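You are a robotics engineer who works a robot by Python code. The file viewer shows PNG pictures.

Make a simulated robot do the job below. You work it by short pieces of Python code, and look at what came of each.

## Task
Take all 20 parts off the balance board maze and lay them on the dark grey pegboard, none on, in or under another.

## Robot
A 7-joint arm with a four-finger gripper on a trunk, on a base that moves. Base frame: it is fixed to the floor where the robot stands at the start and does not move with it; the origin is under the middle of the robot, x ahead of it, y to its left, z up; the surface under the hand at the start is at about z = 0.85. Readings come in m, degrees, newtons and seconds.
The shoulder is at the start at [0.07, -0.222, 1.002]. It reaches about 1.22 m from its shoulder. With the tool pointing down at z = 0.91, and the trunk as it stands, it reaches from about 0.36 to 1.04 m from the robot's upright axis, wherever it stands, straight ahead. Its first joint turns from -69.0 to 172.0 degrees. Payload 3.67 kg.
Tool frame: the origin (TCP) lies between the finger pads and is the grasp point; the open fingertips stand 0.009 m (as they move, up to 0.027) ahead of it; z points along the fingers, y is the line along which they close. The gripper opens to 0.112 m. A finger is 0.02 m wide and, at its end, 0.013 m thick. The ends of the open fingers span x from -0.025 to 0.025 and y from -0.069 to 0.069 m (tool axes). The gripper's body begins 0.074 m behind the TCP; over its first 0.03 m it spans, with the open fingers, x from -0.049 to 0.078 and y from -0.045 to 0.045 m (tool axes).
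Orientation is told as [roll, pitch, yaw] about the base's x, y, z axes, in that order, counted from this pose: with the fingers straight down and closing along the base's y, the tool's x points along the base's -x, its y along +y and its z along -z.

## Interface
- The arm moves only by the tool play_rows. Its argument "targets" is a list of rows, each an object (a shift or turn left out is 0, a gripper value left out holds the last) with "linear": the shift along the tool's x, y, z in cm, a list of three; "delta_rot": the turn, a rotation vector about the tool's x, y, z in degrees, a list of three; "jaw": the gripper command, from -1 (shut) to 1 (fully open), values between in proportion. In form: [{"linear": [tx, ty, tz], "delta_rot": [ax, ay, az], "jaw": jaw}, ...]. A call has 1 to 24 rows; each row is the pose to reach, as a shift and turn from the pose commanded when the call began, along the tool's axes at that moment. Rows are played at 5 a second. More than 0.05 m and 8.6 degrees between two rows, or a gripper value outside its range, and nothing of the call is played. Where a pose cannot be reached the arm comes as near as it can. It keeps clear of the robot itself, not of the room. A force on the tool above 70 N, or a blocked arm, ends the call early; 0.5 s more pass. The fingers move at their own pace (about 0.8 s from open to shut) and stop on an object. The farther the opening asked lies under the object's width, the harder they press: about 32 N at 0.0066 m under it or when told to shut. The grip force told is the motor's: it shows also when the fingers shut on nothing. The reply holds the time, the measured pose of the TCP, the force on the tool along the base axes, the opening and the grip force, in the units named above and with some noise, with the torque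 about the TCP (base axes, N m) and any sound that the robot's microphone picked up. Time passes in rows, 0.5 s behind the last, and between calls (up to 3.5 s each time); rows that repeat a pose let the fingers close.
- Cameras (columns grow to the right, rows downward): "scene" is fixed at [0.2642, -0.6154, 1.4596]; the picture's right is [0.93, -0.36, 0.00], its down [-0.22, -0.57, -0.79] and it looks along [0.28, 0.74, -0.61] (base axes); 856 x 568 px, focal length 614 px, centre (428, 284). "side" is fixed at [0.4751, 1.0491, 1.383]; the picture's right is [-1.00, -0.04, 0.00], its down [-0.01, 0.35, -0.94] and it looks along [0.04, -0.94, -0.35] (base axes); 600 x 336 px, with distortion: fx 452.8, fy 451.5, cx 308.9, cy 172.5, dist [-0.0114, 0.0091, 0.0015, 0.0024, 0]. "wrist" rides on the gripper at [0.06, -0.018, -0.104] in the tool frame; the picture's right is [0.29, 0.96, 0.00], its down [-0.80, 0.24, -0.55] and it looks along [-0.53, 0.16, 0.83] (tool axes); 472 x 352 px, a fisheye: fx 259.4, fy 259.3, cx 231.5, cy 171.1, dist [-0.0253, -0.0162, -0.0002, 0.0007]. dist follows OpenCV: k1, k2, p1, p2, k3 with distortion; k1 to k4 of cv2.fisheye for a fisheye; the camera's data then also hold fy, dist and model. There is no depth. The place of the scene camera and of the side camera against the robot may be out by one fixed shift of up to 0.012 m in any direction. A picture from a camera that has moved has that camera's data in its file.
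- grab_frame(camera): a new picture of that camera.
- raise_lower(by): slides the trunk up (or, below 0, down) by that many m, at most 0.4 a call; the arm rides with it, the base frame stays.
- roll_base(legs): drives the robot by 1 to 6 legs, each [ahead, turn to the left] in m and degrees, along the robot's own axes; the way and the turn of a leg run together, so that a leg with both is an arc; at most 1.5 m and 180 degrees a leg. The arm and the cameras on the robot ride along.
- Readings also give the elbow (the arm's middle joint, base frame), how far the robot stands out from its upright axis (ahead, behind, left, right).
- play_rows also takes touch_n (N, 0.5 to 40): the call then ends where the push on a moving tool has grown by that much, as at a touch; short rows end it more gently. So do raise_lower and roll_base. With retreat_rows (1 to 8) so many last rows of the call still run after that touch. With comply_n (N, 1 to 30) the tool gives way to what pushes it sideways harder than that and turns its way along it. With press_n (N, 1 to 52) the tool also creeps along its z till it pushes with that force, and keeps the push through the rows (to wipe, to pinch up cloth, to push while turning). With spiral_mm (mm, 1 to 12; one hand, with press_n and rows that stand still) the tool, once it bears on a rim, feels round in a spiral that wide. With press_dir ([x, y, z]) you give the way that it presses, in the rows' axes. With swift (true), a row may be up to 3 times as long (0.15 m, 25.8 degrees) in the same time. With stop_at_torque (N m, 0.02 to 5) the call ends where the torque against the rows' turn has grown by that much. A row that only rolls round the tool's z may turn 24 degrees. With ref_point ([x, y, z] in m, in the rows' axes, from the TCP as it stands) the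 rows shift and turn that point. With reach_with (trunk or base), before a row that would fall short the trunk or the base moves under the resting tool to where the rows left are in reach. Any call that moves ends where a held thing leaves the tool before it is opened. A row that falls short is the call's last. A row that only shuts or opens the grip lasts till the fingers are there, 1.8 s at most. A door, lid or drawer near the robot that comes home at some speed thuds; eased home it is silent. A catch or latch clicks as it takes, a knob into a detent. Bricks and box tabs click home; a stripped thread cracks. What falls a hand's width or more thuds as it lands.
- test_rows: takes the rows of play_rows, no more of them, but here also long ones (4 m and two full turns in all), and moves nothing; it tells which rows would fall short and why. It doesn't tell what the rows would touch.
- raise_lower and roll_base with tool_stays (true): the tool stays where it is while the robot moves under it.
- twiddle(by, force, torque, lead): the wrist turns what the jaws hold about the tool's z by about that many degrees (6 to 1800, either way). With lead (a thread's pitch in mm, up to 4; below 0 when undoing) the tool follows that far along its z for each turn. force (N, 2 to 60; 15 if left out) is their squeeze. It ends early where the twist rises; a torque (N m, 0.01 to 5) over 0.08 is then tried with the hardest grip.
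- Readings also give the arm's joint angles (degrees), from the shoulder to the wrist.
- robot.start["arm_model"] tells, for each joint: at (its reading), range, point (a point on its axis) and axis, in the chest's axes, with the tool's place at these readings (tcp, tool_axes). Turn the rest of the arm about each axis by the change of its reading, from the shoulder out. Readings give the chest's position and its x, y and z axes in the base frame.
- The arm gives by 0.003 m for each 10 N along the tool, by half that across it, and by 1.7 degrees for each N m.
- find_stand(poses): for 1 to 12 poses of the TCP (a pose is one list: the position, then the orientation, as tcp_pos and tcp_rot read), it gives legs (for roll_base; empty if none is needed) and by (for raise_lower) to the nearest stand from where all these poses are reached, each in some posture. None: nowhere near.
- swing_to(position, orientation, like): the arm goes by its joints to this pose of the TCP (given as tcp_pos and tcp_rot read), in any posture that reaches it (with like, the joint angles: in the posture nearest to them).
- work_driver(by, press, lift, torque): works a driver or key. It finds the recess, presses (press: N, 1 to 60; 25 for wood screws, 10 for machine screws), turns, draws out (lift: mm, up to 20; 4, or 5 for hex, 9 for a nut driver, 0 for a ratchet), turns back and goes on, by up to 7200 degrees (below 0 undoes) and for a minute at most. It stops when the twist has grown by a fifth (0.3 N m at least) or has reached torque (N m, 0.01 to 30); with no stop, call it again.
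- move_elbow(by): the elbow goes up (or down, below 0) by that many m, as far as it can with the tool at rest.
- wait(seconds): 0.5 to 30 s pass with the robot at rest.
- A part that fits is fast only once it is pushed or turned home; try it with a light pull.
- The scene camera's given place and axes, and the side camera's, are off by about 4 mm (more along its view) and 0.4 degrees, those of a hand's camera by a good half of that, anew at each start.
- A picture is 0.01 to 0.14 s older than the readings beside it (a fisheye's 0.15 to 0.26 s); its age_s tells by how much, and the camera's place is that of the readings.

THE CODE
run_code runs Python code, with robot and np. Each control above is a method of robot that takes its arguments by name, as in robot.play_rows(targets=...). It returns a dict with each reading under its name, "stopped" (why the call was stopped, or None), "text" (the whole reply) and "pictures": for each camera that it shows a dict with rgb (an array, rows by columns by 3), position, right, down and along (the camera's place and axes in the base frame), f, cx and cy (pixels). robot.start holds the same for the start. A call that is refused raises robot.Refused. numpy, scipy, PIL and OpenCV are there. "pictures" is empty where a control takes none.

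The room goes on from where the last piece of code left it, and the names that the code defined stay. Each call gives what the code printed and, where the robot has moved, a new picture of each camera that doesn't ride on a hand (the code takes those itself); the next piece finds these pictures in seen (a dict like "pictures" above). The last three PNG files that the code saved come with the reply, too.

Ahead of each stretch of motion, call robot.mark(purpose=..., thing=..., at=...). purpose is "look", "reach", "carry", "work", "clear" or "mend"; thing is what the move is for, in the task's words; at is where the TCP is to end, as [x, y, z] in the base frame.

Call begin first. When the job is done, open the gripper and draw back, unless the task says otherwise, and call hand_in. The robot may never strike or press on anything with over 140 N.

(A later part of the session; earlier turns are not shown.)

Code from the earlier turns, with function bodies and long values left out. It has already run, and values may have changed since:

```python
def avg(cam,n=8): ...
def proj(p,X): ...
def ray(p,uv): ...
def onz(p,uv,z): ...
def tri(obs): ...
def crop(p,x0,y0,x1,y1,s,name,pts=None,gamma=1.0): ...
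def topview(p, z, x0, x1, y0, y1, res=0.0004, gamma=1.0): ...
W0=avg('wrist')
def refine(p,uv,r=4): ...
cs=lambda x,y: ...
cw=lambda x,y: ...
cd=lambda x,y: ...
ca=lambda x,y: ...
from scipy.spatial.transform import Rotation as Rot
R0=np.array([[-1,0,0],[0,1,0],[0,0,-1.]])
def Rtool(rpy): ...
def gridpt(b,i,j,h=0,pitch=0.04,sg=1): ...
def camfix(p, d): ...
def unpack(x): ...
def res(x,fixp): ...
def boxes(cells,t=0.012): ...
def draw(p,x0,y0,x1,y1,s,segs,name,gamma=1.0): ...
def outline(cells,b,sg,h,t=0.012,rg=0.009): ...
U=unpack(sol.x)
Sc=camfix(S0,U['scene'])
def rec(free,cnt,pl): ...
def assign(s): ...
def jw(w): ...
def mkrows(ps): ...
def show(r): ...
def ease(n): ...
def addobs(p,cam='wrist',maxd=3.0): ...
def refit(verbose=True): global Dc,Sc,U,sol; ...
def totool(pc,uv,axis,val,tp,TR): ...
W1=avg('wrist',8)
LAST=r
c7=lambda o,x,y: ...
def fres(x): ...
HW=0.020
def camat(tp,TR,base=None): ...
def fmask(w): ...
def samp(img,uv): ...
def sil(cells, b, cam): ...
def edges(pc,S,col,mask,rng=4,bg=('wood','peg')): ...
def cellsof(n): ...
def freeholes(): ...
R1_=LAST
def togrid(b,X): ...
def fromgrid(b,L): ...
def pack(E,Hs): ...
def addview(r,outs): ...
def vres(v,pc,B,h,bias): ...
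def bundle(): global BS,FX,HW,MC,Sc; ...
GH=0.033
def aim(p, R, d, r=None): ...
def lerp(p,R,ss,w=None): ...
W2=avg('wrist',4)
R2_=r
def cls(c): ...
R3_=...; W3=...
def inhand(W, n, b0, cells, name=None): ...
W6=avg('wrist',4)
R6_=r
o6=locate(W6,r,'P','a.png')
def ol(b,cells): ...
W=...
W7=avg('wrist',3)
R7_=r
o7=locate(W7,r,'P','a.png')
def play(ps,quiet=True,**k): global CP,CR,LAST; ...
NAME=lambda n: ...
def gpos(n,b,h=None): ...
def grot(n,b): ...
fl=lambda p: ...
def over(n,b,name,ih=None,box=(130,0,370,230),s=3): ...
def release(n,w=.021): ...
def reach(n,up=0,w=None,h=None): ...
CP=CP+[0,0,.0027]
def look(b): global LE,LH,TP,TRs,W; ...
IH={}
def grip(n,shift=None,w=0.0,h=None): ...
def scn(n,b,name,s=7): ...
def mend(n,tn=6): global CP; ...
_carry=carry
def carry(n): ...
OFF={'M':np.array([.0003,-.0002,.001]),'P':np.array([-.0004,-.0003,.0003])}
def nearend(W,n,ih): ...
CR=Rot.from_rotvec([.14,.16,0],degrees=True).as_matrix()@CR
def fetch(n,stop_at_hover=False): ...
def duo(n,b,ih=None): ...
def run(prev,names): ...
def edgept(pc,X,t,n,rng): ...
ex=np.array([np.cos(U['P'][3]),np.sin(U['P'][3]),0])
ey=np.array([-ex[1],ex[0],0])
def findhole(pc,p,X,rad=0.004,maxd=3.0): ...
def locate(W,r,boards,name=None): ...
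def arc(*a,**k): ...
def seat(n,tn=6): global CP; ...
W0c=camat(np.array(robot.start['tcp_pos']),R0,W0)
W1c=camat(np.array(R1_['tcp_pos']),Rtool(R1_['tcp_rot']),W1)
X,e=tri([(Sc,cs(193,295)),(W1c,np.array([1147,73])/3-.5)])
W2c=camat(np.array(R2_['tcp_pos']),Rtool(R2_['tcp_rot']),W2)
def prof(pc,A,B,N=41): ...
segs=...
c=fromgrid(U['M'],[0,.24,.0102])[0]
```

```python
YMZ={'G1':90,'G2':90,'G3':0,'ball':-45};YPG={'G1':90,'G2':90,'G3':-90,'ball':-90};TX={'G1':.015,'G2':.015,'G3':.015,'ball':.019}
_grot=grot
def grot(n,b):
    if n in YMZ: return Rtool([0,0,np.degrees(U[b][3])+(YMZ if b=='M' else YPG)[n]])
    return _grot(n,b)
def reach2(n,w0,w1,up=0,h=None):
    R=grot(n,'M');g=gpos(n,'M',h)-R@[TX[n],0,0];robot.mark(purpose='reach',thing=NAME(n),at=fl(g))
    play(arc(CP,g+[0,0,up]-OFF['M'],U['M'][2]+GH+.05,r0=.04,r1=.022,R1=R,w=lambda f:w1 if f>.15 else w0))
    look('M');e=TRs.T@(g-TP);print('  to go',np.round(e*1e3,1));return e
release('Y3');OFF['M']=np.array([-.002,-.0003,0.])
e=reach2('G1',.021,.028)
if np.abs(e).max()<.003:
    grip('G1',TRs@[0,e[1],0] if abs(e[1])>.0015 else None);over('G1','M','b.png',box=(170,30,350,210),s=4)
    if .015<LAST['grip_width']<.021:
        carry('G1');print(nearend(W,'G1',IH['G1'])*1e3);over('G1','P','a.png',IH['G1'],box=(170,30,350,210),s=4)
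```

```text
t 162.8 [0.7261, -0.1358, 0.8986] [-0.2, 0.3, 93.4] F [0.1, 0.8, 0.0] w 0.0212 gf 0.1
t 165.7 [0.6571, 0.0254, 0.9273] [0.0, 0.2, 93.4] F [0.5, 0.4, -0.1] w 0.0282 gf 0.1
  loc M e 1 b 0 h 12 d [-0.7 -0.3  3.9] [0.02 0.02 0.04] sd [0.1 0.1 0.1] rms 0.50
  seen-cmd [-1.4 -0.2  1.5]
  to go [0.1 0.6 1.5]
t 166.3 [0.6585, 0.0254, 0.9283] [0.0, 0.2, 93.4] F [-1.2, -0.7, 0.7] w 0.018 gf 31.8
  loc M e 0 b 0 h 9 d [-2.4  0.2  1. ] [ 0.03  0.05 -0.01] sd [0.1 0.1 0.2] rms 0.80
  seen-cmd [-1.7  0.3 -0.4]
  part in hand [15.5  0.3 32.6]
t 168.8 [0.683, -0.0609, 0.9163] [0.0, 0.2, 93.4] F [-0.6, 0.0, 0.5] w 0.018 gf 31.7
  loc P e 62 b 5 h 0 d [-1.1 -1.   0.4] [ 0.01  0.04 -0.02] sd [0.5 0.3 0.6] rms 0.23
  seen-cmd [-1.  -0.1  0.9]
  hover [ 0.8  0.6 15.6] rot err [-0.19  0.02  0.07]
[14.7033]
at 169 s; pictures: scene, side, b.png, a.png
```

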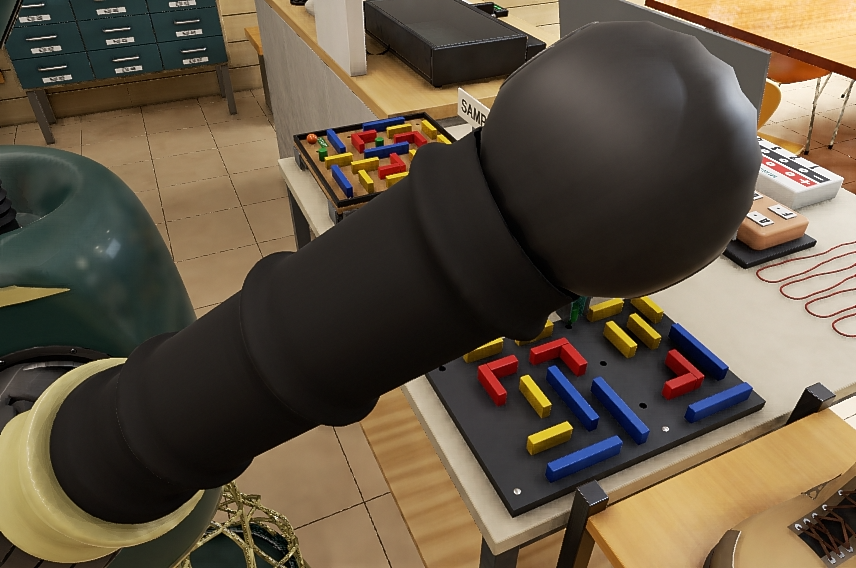

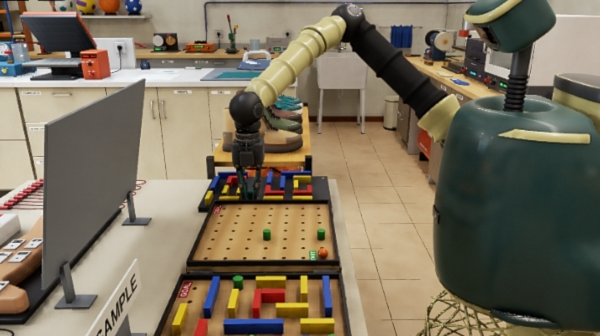

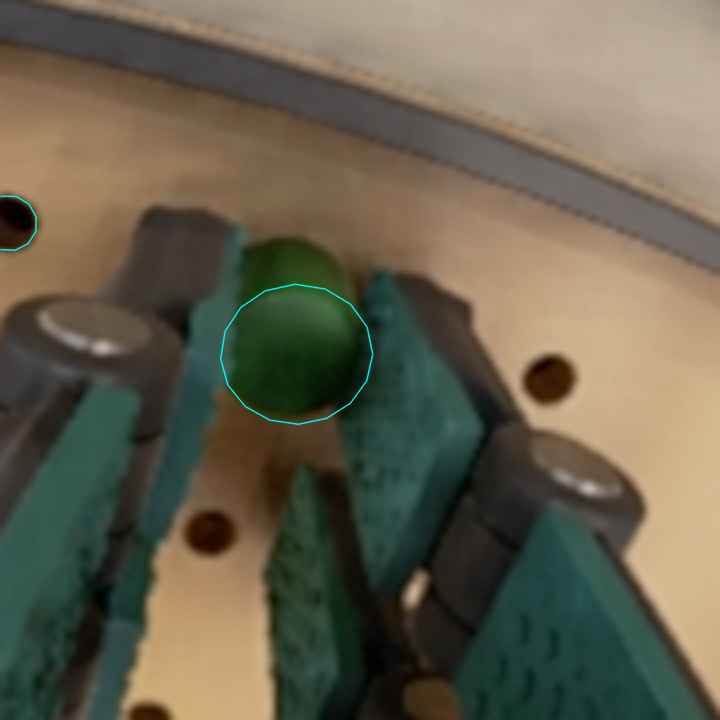

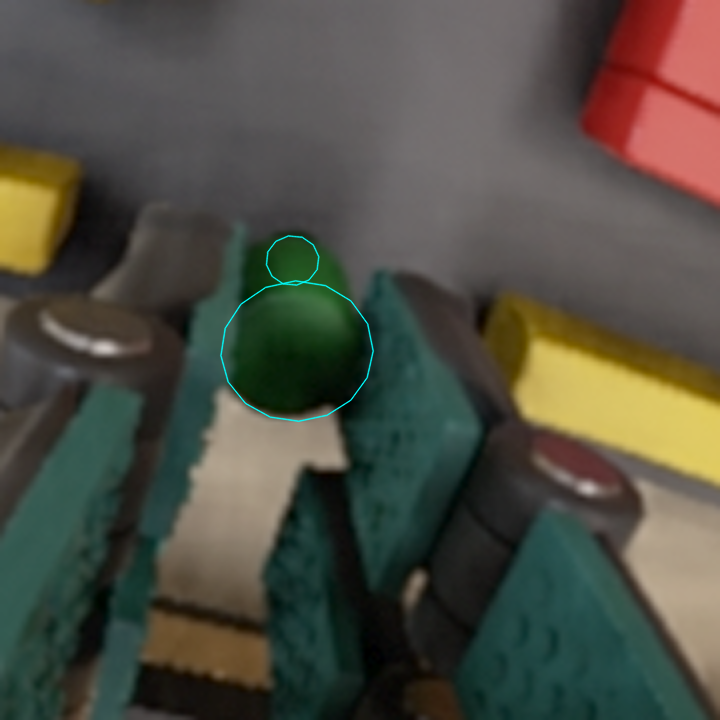

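```python
def post(n,w0):
    e=reach2(n,w0,.029)
    if np.abs(e).max()>.0035: over(n,'M','a.png');return False
    grip(n,TRs@[0,e[1],0] if abs(e[1])>.0015 else None)
    if not .015<LAST['grip_width']<.021: over(n,'M','a.png');return False
    carry(n);IH[n][0]-=.0003;print('  near',nearend(W,n,IH[n])*1e3,IH[n]*1e3)
    if np.abs(TP-(gpos(n,'P',0)-grot(n,'P')@IH[n]))[:2].max()>.0045: duo(n,'P',IH[n]);return False
    ok=seat(n,tn=5);duo(n,'P',IH[n]);return ok
IH['G1'][0]=.0155
ok=seat('G1',tn=5);duo('G1','P',IH['G1'])
if ok:
    release('G1',.025);print(post('G2',.025))
```

```text
t 170.2 [0.6821, -0.0607, 0.9002] [-0.2, 0.2, 93.4] F [0.7, -0.5, 3.8] w 0.018 gf 32.0
  loc P e 51 b 3 h 0 d [-0.  -1.9  1.3] [ 0.01  0.03 -0.08] sd [0.7 0.3 0.8] rms 0.32
  seen-cmd [-0.3 -0.   2.4]
  seat [0.9 0.4 0.4]
t 171.0 [0.6813, -0.0619, 0.8984] [-0.2, 0.2, 93.5] F [-0.4, -0.3, 0.4] w 0.0247 gf 0.1
t 174.2 [0.6079, 0.1832, 0.9272] [-0.2, 0.2, 93.4] F [0.0, 0.1, -0.1] w 0.0288 gf 0.0
  loc M e 8 b 0 h 17 d [-1.  -1.   2.7] [0.02 0.07 0.01] sd [0.1 0.1 0.1] rms 0.59
  seen-cmd [-1.4 -0.4  0.2]
  to go [-0.1  0.6  0.2]
t 174.8 [0.6081, 0.183, 0.9295] [-0.2, 0.2, 93.4] F [0.5, 0.6, 0.9] w 0.0179 gf 31.9
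  loc M e 8 b 0 h 15 d [-1.3 -0.4  1. ] [0.01 0.04 0.02] sd [0.1 0.1 0.1] rms 0.25
  seen-cmd [-1.6 -0.   0.8]
  part in hand [15.2  0.6 33.9]
t 179.1 [0.6915, -0.221, 0.9154] [-0.2, 0.1, 93.4] F [0.6, 0.2, 0.3] w 0.0179 gf 31.9
  loc P e 76 b 3 h 0 d [-1.9 -1.6  0.8] [-0.01 -0.   -0.01] sd [0.4 0.3 0.6] rms 0.25
  seen-cmd [-2.6 -0.6 -0.8]
  hover [-0.8  0.1 13.9] rot err [-0.1  -0.21  0.08]
  near [14.2557] [15.2557  0.25   33.8818]
t 180.8 [0.6922, -0.2223, 0.9008] [-0.2, 0.2, 93.4] F [1.1, -0.1, 0.5] w 0.0179 gf 32.1
  loc P e 69 b 3 h 0 d [-2.1 -0.8  0.7] [-0.01  0.01 -0.04] sd [0.4 0.2 0.5] rms 0.25
  seen-cmd [-2.7 -0.8 -0.1]
  seat [-0.3 -0.1 -0.8]
True
at 181 s; pictures: scene, side, a.png
```

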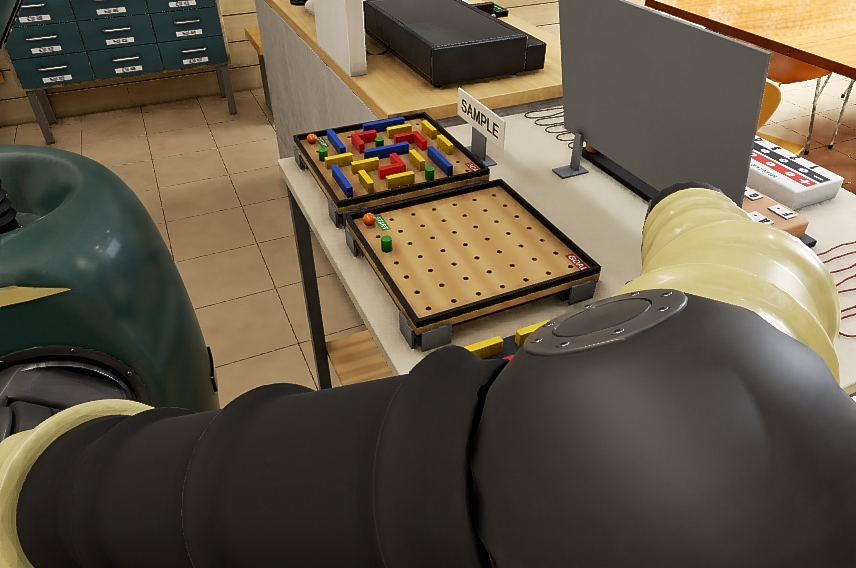

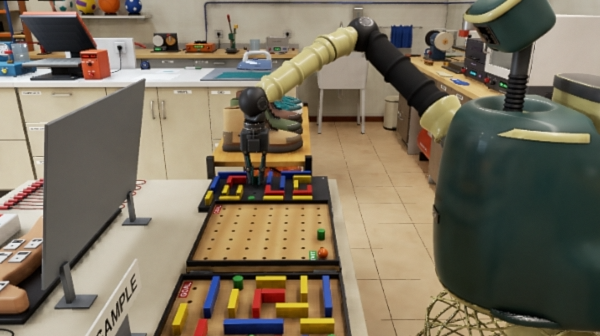

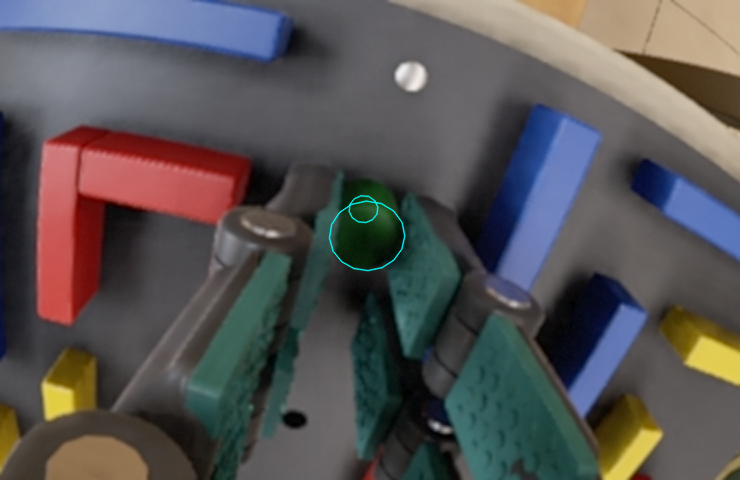

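```python
seq=[(gpos(n,b)-grot(n,b)@[TX[n],0,0],grot(n,b),None) for n in('G3','ball') for b in'MP']
t=robot.test_rows(targets=mkrows(seq))['text'];print(t)
if 'every row' in t:
    release('G2',.025);OFF['M']=np.array([-.0003,-.0003,.0003])
    e=reach2('G3',.025,.029);over('G3','M','b.png',box=(100,0,400,220),s=2)
    if np.abs(e).max()<.0035:
        grip('G3',TRs@[0,e[1],0] if abs(e[1])>.0015 else None)
        if .015<LAST['grip_width']<.021:
            OFF['P']=np.array([-.0005,0,.0003]);carry('G3');IH['G3'][0]-=.0003;print(nearend(W,'G3',IH['G3'])*1e3,IH['G3']*1e3);over('G3','P','a.png',IH['G3'],box=(0,0,472,260),s=3);print(LAST['joint angles'],LAST['elbow'])
```

```text
would fall short: row 2, 4 (row 2: joint 6, 7 at its end (1 is at the shoulder); short by 0.007 m and 6.0 degrees; another posture of the arm reaches the last pose; with reach_with the robot looks for a place from which the rows are in reach)
at 181 s; pictures: scene, side
```

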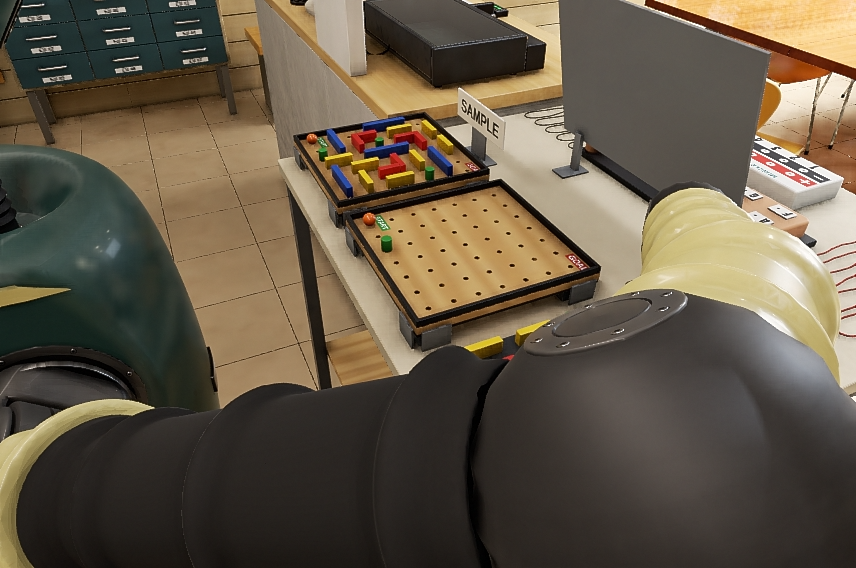

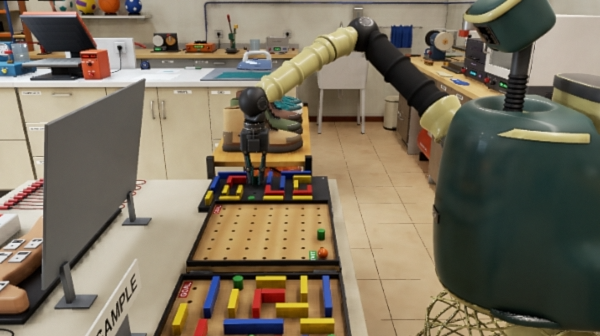

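```python
YPG['G3']=90;TX['G3']=.014;YMZ['ball']=135;YPG['ball']=90;TX['ball']=-.019
print('foot',togrid(U['P'],onz(Sc,[cs(462,957),cs(605,915),cs(415,942)],.852)))
seq=[(gpos(n,b)-grot(n,b)@[TX[n],0,0],grot(n,b),None) for n in('G3','ball') for b in'MP']
t=robot.test_rows(targets=mkrows(seq))['text'];print(t)
if 'every row' in t:
    release('G2',.025);OFF['M']=np.array([-.0003,-.0003,.0003])
    e=reach2('G3',.025,.029);over('G3','M','b.png',box=(100,0,400,220),s=2)
    if np.abs(e).max()<.0035:
        grip('G3',TRs@[0,e[1],0] if abs(e[1])>.0015 else None);print(LAST['joint angles'],LAST['elbow'])
```

```text
foot [[-0.0038  0.0563 -0.0164]
 [ 0.0402  0.0551 -0.0164]
 [-0.0134  0.0673 -0.0164]]
every row is in reach
t 181.6 [0.6922, -0.2232, 0.9024] [-0.2, 0.1, 93.4] F [-0.1, 0.2, 0.4] w 0.0247 gf 0.0
t 185.9 [0.5014, 0.1632, 0.9265] [-0.1, -0.1, 3.4] F [0.7, -0.9, -0.2] w 0.0288 gf 0.1
  loc M e 5 b 0 h 15 d [-0.1 -1.1  2.9] [ 0.23 -0.04  0.  ] sd [0.1 0.1 0.2] rms 0.38
  seen-cmd [-0.4  0.8 -0. ]
  to go [-0.1 -1.1 -0.3]
t 186.5 [0.5017, 0.1631, 0.9269] [-0.1, -0.1, 3.4] F [-0.2, -0.2, 2.1] w 0.0181 gf 31.9
  loc M e 1 b 0 h 13 d [-0.1 -1.   2.5] [ 0.19 -0.02  0.01] sd [0.1 0.2 0.3] rms 0.40
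  seen-cmd [-0.1  0.8  0. ]
  part in hand [14.4 -1.1 32.7]
[155.9, -5.3, 46.8, 115.4, -19.8, -45.6, 56.2] [0.3044, -0.145, 1.4581]
at 187 s; pictures: scene, side, b.png
```

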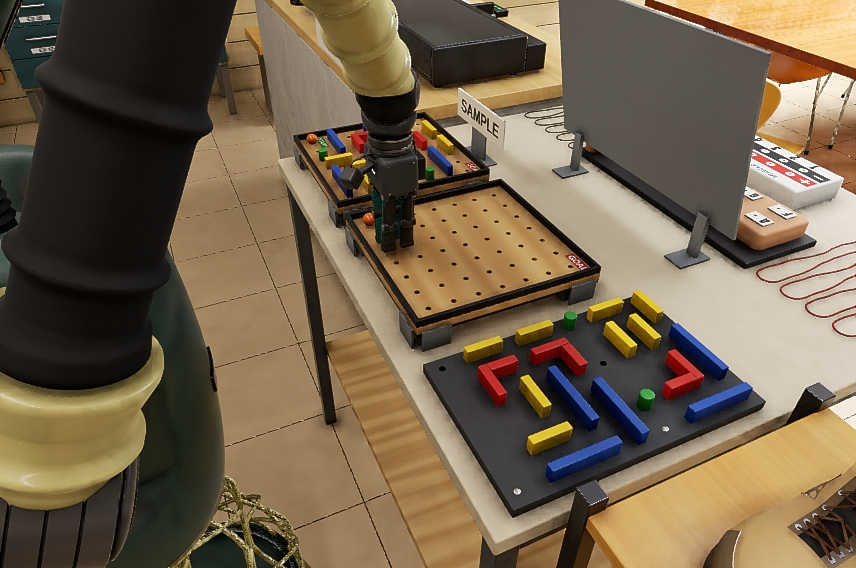

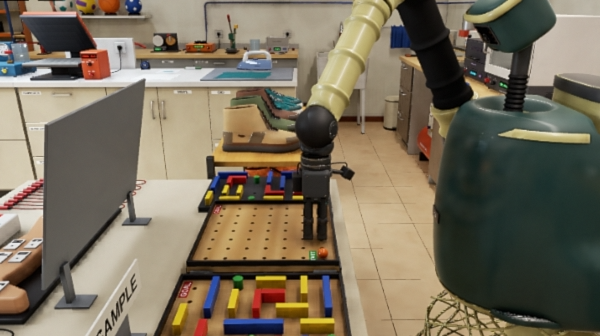

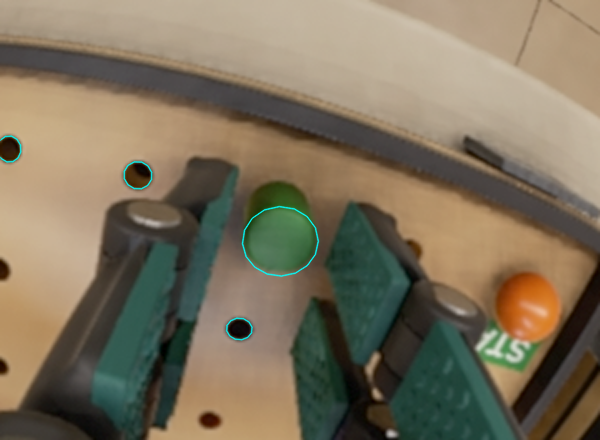

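```python
OFF['P']=np.array([-.0014,-.0004,.0003]);carry('G3');IH['G3'][0]-=.0003;print(nearend(W,'G3',IH['G3'])*1e3,IH['G3']*1e3)
pc=camat(TP,TRs,W);segs=[list(fromgrid(U['P'],[[-.0197,y,0] for y in np.linspace(-.12,.0179,10)]+[[x,.0179,0] for x in np.linspace(-.0197,.2,12)]))]
for n in('Y5','R3','Y2'): segs+=outline(cellsof(n),U['P'],1,HW)
segs+=[[gridpt(U['P'],0,0)+.004*np.array([np.cos(a),np.sin(a),0]) for a in np.linspace(0,2*np.pi,13)]]+outline([(0,0)],np.r_[TP+TRs@IH['G3'],0],1,HW)
draw(pc,60,0,360,220,4,segs,'a.png',.65)
```

```text
t 190.6 [0.4829, -0.0737, 0.9151] [-0.2, 0.2, 93.4] F [-0.9, 0.1, -0.2] w 0.0181 gf 31.7
  loc P e 20 b 5 h 0 d [-2.9 -2.   0.5] [-0.    0.01 -0.02] sd [1.1 0.6 1.2] rms 0.26
  seen-cmd [-2.9 -0.8 -0.2]
  hover [-1.5 -0.4 14.5] rot err [-0.19 -0.2   0.07]
[13.6784] [14.4784  0.25   32.6907]
at 191 s; pictures: scene, side, a.png
```

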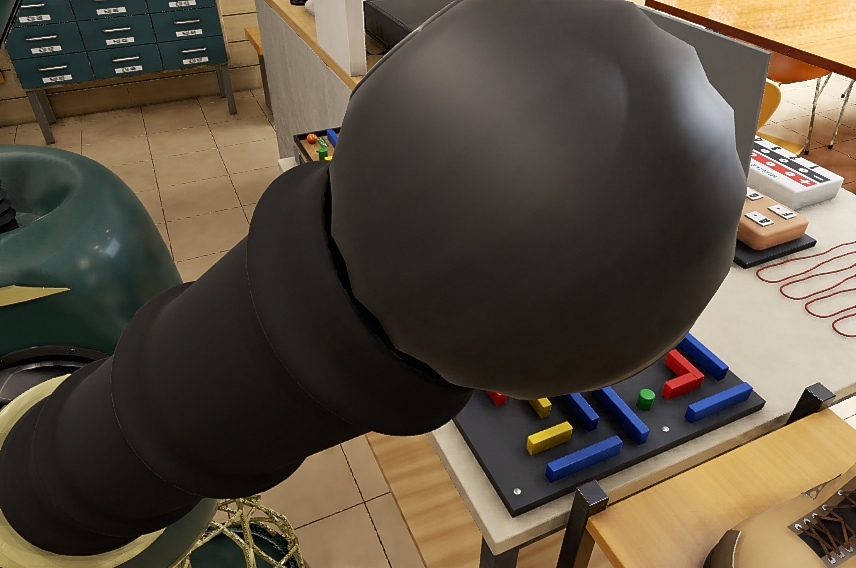

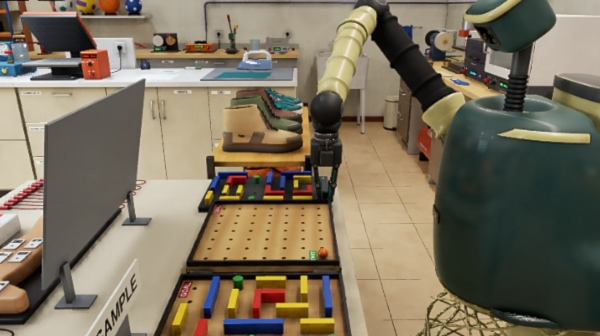

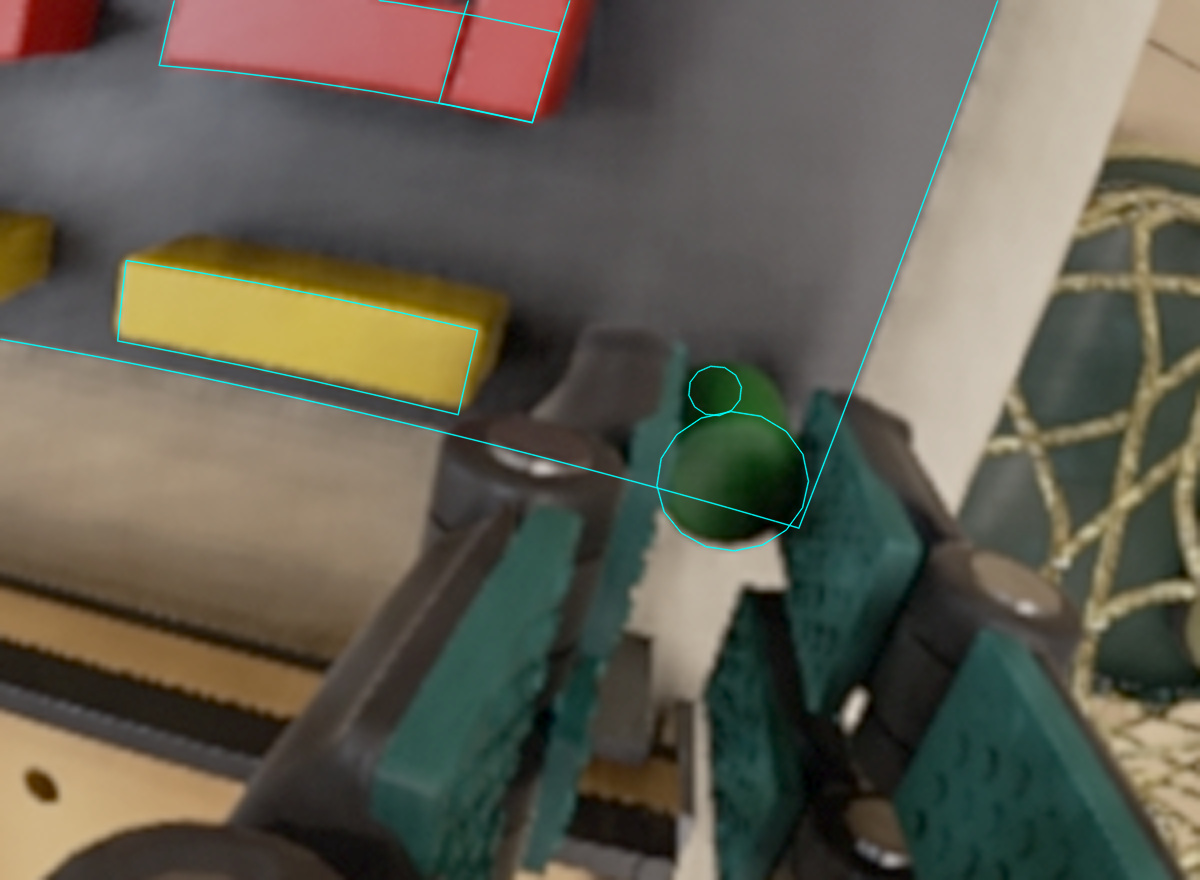

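```python
TP=TP+[.0009,0,0];OFF['P']=np.array([-.0017,-.0004,.0003])
ok=seat('G3',tn=5);duo('G3','P',IH['G3']);print(ok)
```

```text
STOP: stopped in row 4: the force on the tool changed by as much as was aske
t 191.9 [0.4824, -0.075, 0.9087] [-0.2, 0.4, 93.3] F [-0.6, -0.4, 0.9] w 0.0181 gf 31.4
  loc P e 21 b 3 h 0 d [-2.4 -1.3  0.4] [-0.    0.01 -0.01] sd [1.1 0.5 1.2] rms 0.22
  seen-cmd [-3.5 -1.4  0.4]
  seat [-1.5 -0.8  8. ]
False
at 192 s; pictures: scene, side, a.png
```

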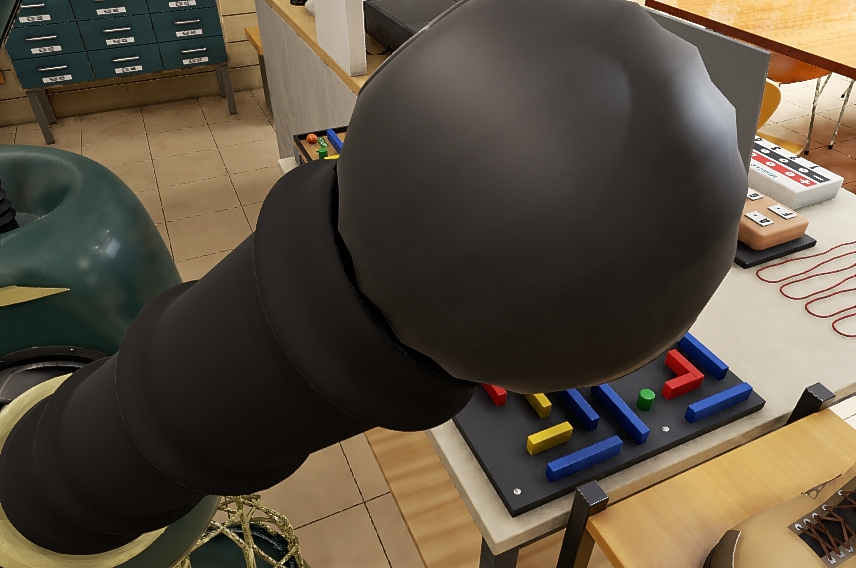

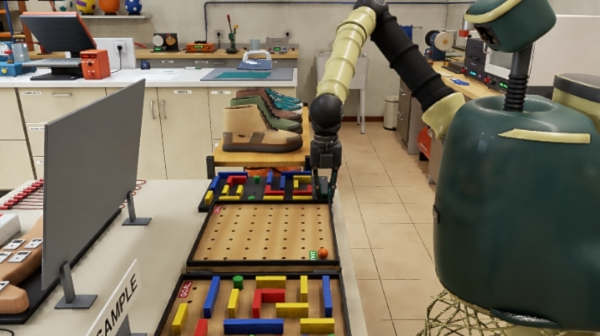

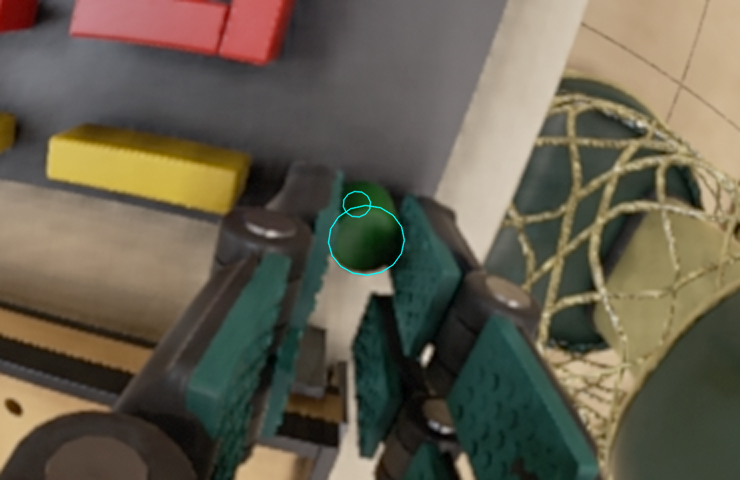

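```python
vals=[]
for Wk,rk,ok_ in((W6,R6_,o6),(W7,R7_,o7)):
    pc=camat(np.array(rk['tcp_pos'])+ok_[0][:3],Rot.from_rotvec(ok_[0][3:]).as_matrix()@Rtool(rk['tcp_rot']),Wk)
    e1=[edgept(pc,fromgrid(U['P'],[-.0197,y,0])[0],ey,-ex,3) for y in np.linspace(-.12,0,13)];v=togrid(U['P'],onz(pc,[e[0] for e in e1 if e],U['P'][2]))[:,0];print(v);vals+=list(v)
XE=np.median(vals);print(XE)
pc=camat(TP,TRs,W)
e1=[edgept(pc,fromgrid(U['P'],[XE,y,0])[0],ey,-ex,4) for y in np.linspace(-.06,-.012,9)];L1=togrid(U['P'],onz(pc,[e[0] for e in e1 if e],U['P'][2]));print(L1[:,0])
e2=[edgept(pc,fromgrid(U['P'],[x,.0179,0])[0],ex,ey,4) for x in np.linspace(.06,.13,9)];L2=togrid(U['P'],onz(pc,[e[0] for e in e2 if e],U['P'][2]));print(L2[:,1])
segs=[list(fromgrid(U['P'],[[XE,y,0] for y in np.linspace(-.12,.0179,10)]+[[x,.0179,0] for x in np.linspace(XE,.2,12)]))]
for n in('Y5','R3','Y2'): segs+=outline(cellsof(n),U['P'],1,HW)+outline(cellsof(n),U['P'],1,0)
segs+=outline([(0,0)],np.r_[TP+TRs@IH['G3'],0],1,HW)+outline([(0,0)],np.r_[TP+TRs@IH['G3'],0],1,0)
draw(pc,70,0,330,160,5,segs,'a.png',.65)
```

```text
[-0.0199 -0.0199 -0.0199 -0.0199 -0.0198 -0.0197 -0.02   -0.0199 -0.0198 -0.0197 -0.0198]
[-0.0199 -0.0199 -0.02   -0.0201 -0.0199 -0.0198 -0.0199 -0.0199]
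-0.019902710905756744
[-0.0209 -0.0208 -0.0208 -0.0208 -0.0209 -0.021  -0.0209 -0.021  -0.0209]
[0.0179 0.0178 0.018 ]
at 192 s; pictures: a.png
```

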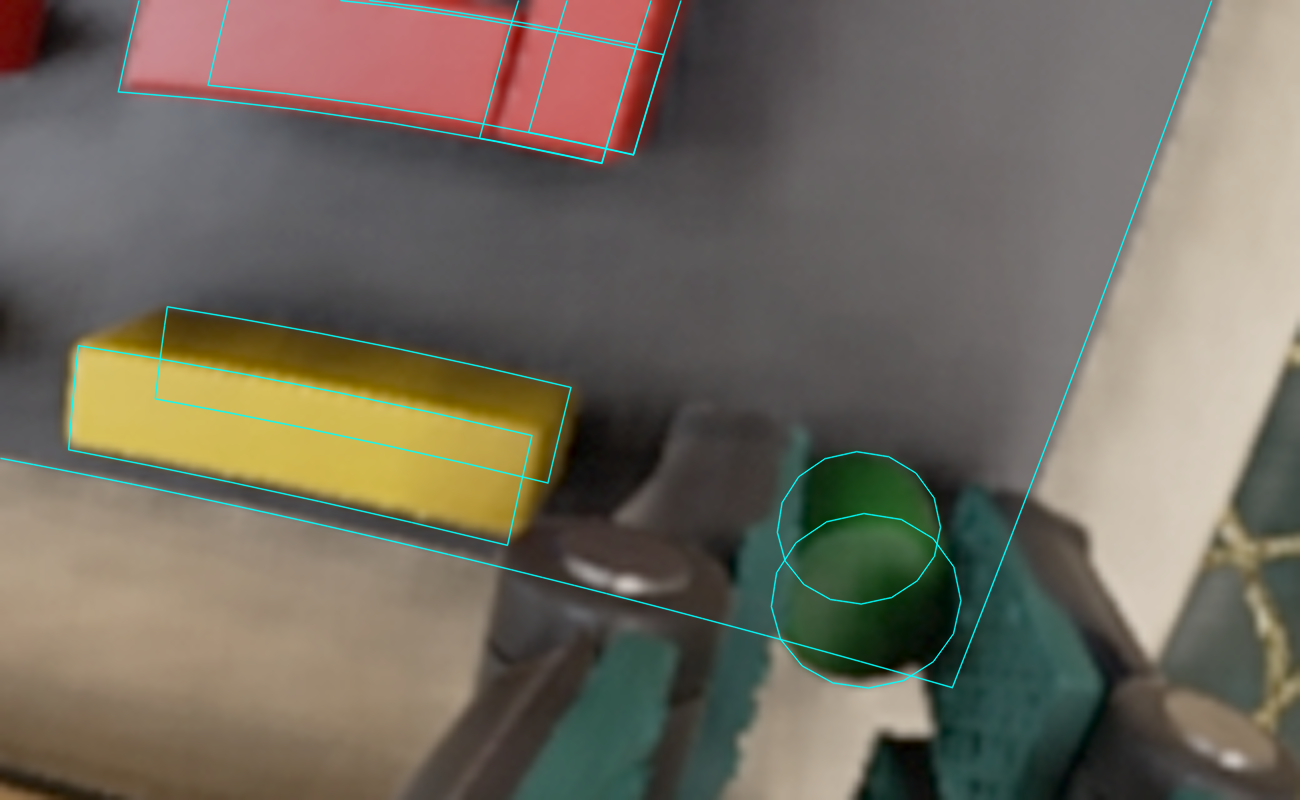

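```python
TP=TP+[.001,0,0]
print(mend('G3',tn=5))
```

```text
mend [ 0.5  0.8 -8. ]
STOP: stopped in row 5: the force on the tool changed by as much as was aske
t 193.4 [0.4813, -0.0736, 0.9029] [0.1, 0.5, 93.4] F [-3.0, -1.5, -0.8] w 0.0181 gf 31.3
  loc P e 15 b 5 h 0 d [-1.4 -1.3  0.6] [-0.    0.   -0.01] sd [1.  0.6 1.1] rms 0.18
  seen-cmd [-4.1 -0.7  0.6]
  seat [-1.6  0.7  2.3]
True
at 193 s; pictures: scene, side, a.png
```

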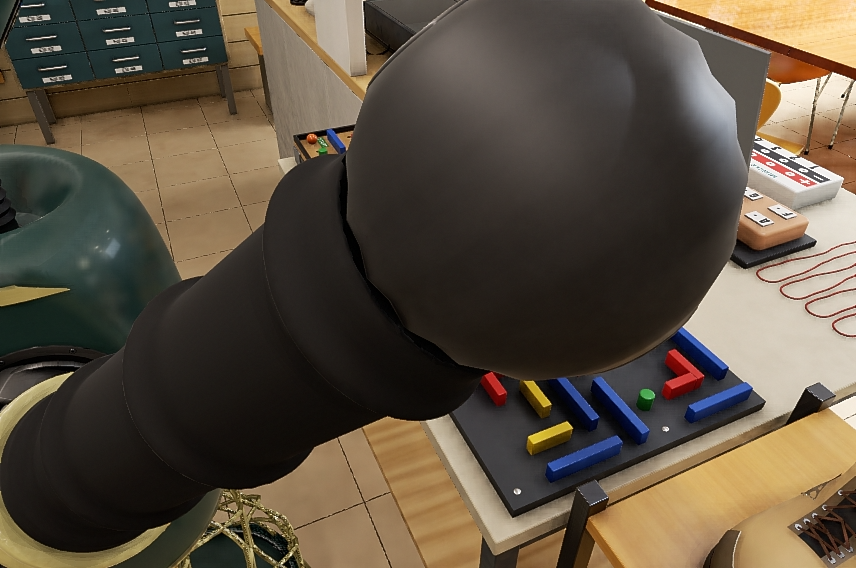

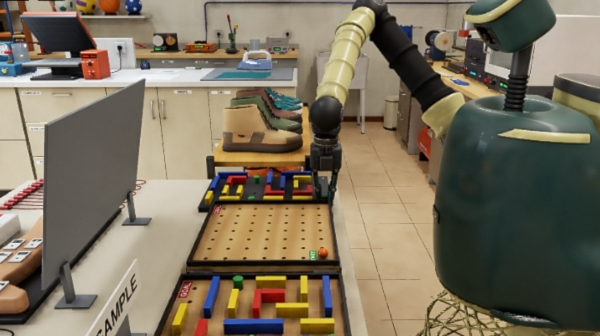

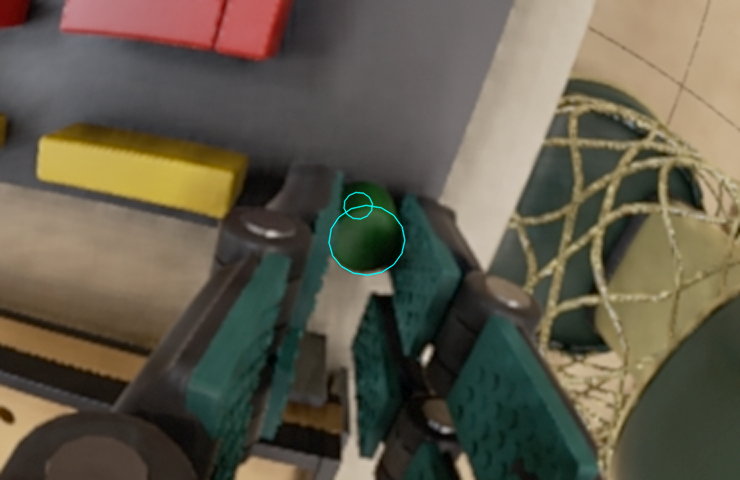

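```python
release('G3',.025);OFF['M']=np.array([-.002,0,.0003]);HB=.0315
e=reach2('ball',.025,.028,up=.024,h=HB)
def ballview(name,b,c=None,box=(130,40,350,260),s=4):
    pc=camat(TP,TRs,W);c=gpos('ball',b,.0102) if c is None else c
    v=c-pc['position'];v/=np.linalg.norm(v);a=np.cross(v,[0,0,1]);a/=np.linalg.norm(a);b_=np.cross(v,a)
    segs=[[c+.011*(np.cos(t)*a+np.sin(t)*b_) for t in np.linspace(0,2*np.pi,25)]]
    if b=='M': segs+=[list(fromgrid(U['M'],[[-.0255,y,h] for y in np.linspace(.15,.2655,8)]+[[x,.2655,h] for x in np.linspace(-.0255,.1,8)])) for h in(0,.013)]
    else: segs+=[[gpos('ball','P',0)+.004*np.array([np.cos(t),np.sin(t),0]) for t in np.linspace(0,2*np.pi,13)]]
    draw(pc,*box,s,segs,name,.7)
ballview('a.png','M');print(LAST['joint angles'],LAST['elbow'])
```

```text
t 194.0 [0.4842, -0.0731, 0.9039] [-0.2, 0.0, 93.2] F [-0.3, 0.0, 0.0] w 0.0249 gf 0.0
t 197.3 [0.4994, 0.2276, 0.9536] [-0.1, 0.2, 138.4] F [-0.1, -0.5, 0.4] w 0.0277 gf 0.0
  loc M e 0 b 0 h 8 d [-2.2 -1.5  2.3] [-0.02  0.02  0.03] sd [0.2 0.1 0.3] rms 0.23
  seen-cmd [-1.7 -1.4  4. ]
  to go [-1.3 -0.8 27.7]
[133.1, 3.6, 71.0, 108.4, -50.5, -66.4, -49.8] [0.458, -0.2197, 1.346]
at 197 s; pictures: scene, side, a.png
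```

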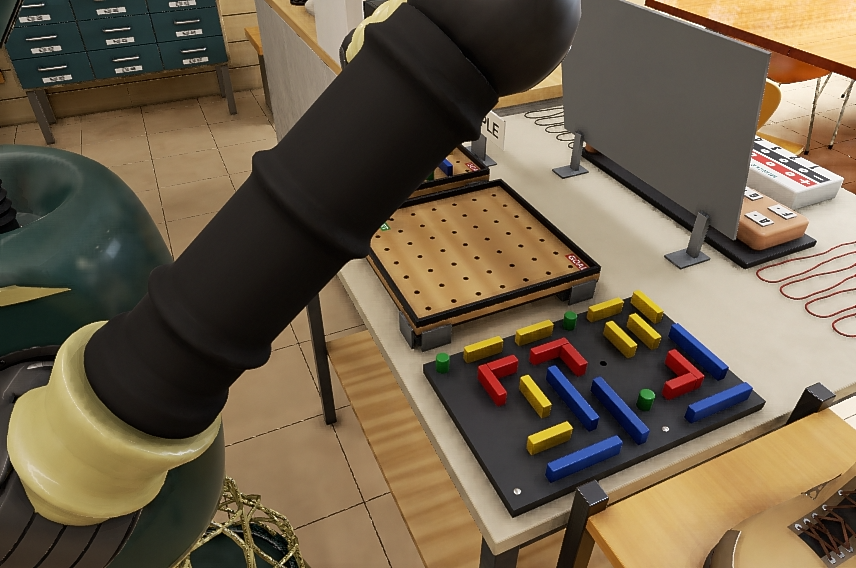

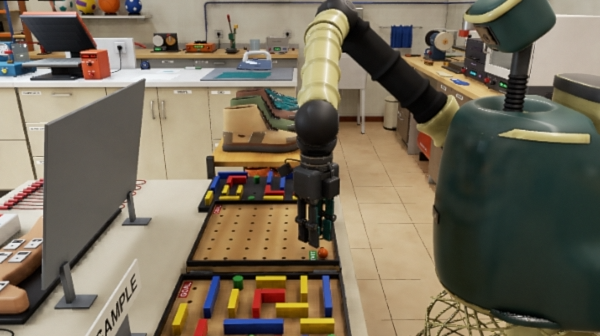

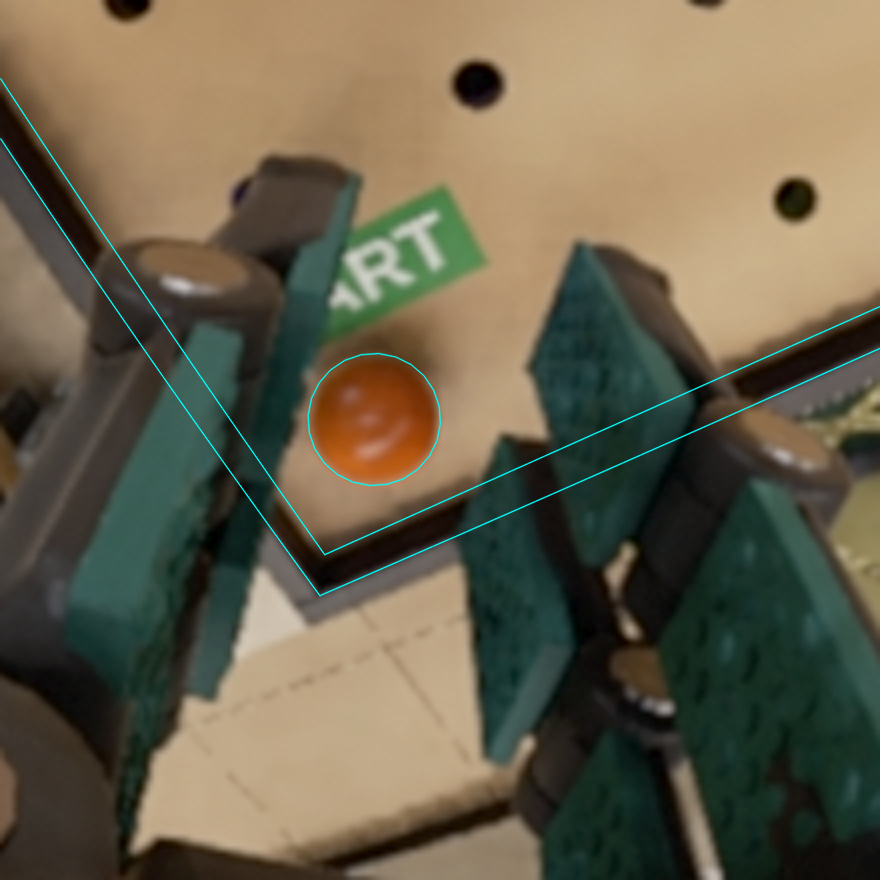

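```python
p=CP+TRs@np.array([-.0005,-.0006,.0267]);p0=CP.copy()
ps=[(np.r_[p0[:2]+(p-p0)[:2]*min(1,(i+1)/2),p0[2]+(p-p0)[2]*f],CR,None) for i,f in enumerate([.12,.35,.6,.84,.96,1])]
r=play(ps,touch_n=4)
if r['stopped']: CP[2]=r['tcp_pos'][2]
look('M');e=TRs.T@(gpos('ball','M',HB)-grot('ball','M')@[TX['ball'],0,0]-TP);print(e*1e3);ballview('a.png','M',s=3)
if not r['stopped'] and np.abs(e).max()<.003:
    grip('ball',w=.017);ballview('b.png','M',s=3)
```

```text
t 199.0 [0.4981, 0.229, 0.926] [-0.1, 0.2, 138.4] F [0.1, -1.2, 0.6] w 0.0277 gf 0.1
  loc M e 0 b 0 h 7 d [-0.9 -1.5  3.5] [0.   0.01 0.01] sd [0.1 0.1 0.2] rms 0.32
  seen-cmd [-1.8 -0.7  4.3]
[-0.2021  0.2209  1.3254]
t 199.9 [0.4979, 0.2288, 0.9267] [-0.1, 0.2, 138.4] F [0.3, 0.5, -0.2] w 0.022 gf 15.6
  loc M e 0 b 0 h 7 d [-0.6 -1.5  1.7] [0.   0.01 0.01] sd [0.1 0.1 0.2] rms 0.31
  seen-cmd [-1.7 -0.9  3.2]
  part in hand [-19.5   0.3  31.7]
at 200 s; pictures: scene, side, a.png, b.png
```

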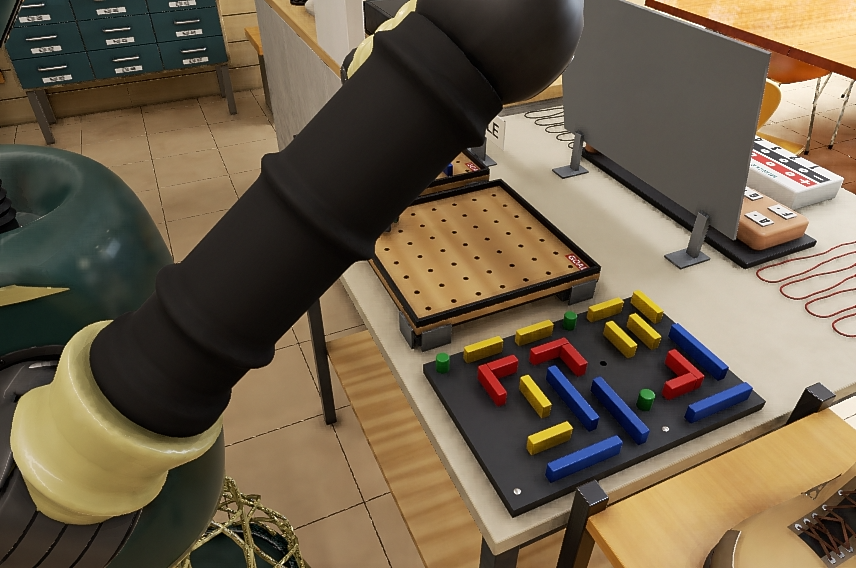

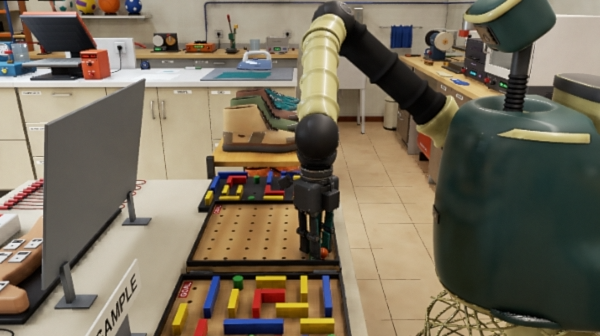

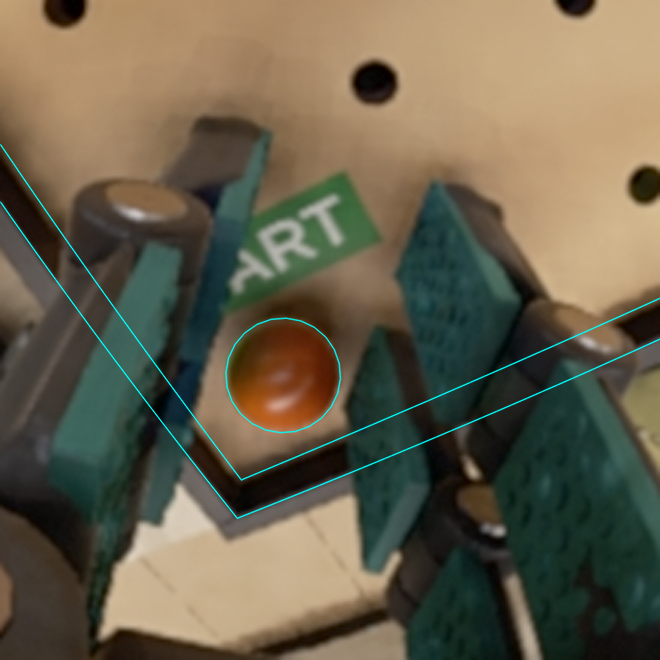

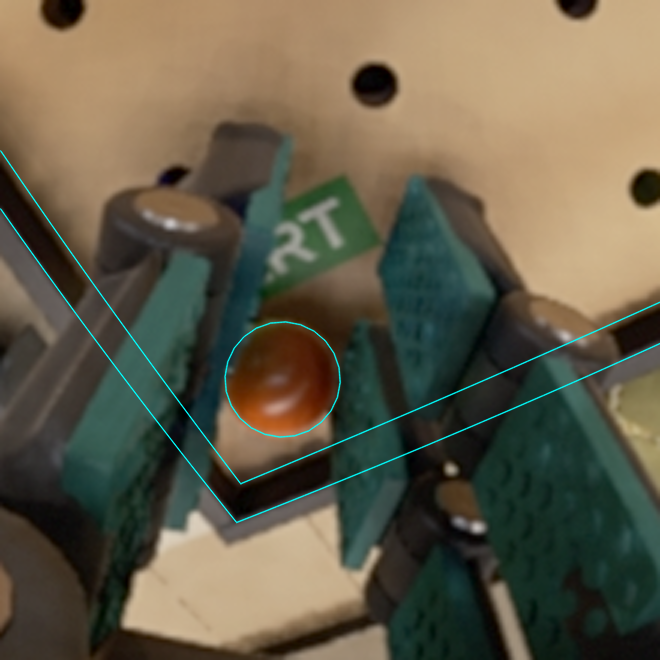

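```python
OFF['P']=np.array([-.0022,-.0005,.0025]);_carry('ball',ihy=.00025,bx=.0003,hov=.010)
ballview('a.png','P',c=TP+TRs@(IH['ball']-[0,0,.0102]),box=(60,0,400,260),s=3);print(LAST['elbow'])
```

```text
t 204.4 [0.6894, -0.1763, 0.9113] [-0.4, 0.1, 93.3] F [0.2, -0.5, -0.9] w 0.022 gf 15.5
  loc P e 68 b 3 h 0 d [-2.2 -0.9  0.4] [ 0.   -0.01 -0.07] sd [0.3 0.3 0.5] rms 0.30
  seen-cmd [-2.8 -0.2  4.1]
  hover [-0.6  0.3 11.6] rot err [-0.07 -0.42 -0.08]
[0.3877, -0.5173, 1.2897]
at 204 s; pictures: scene, side, a.png
```

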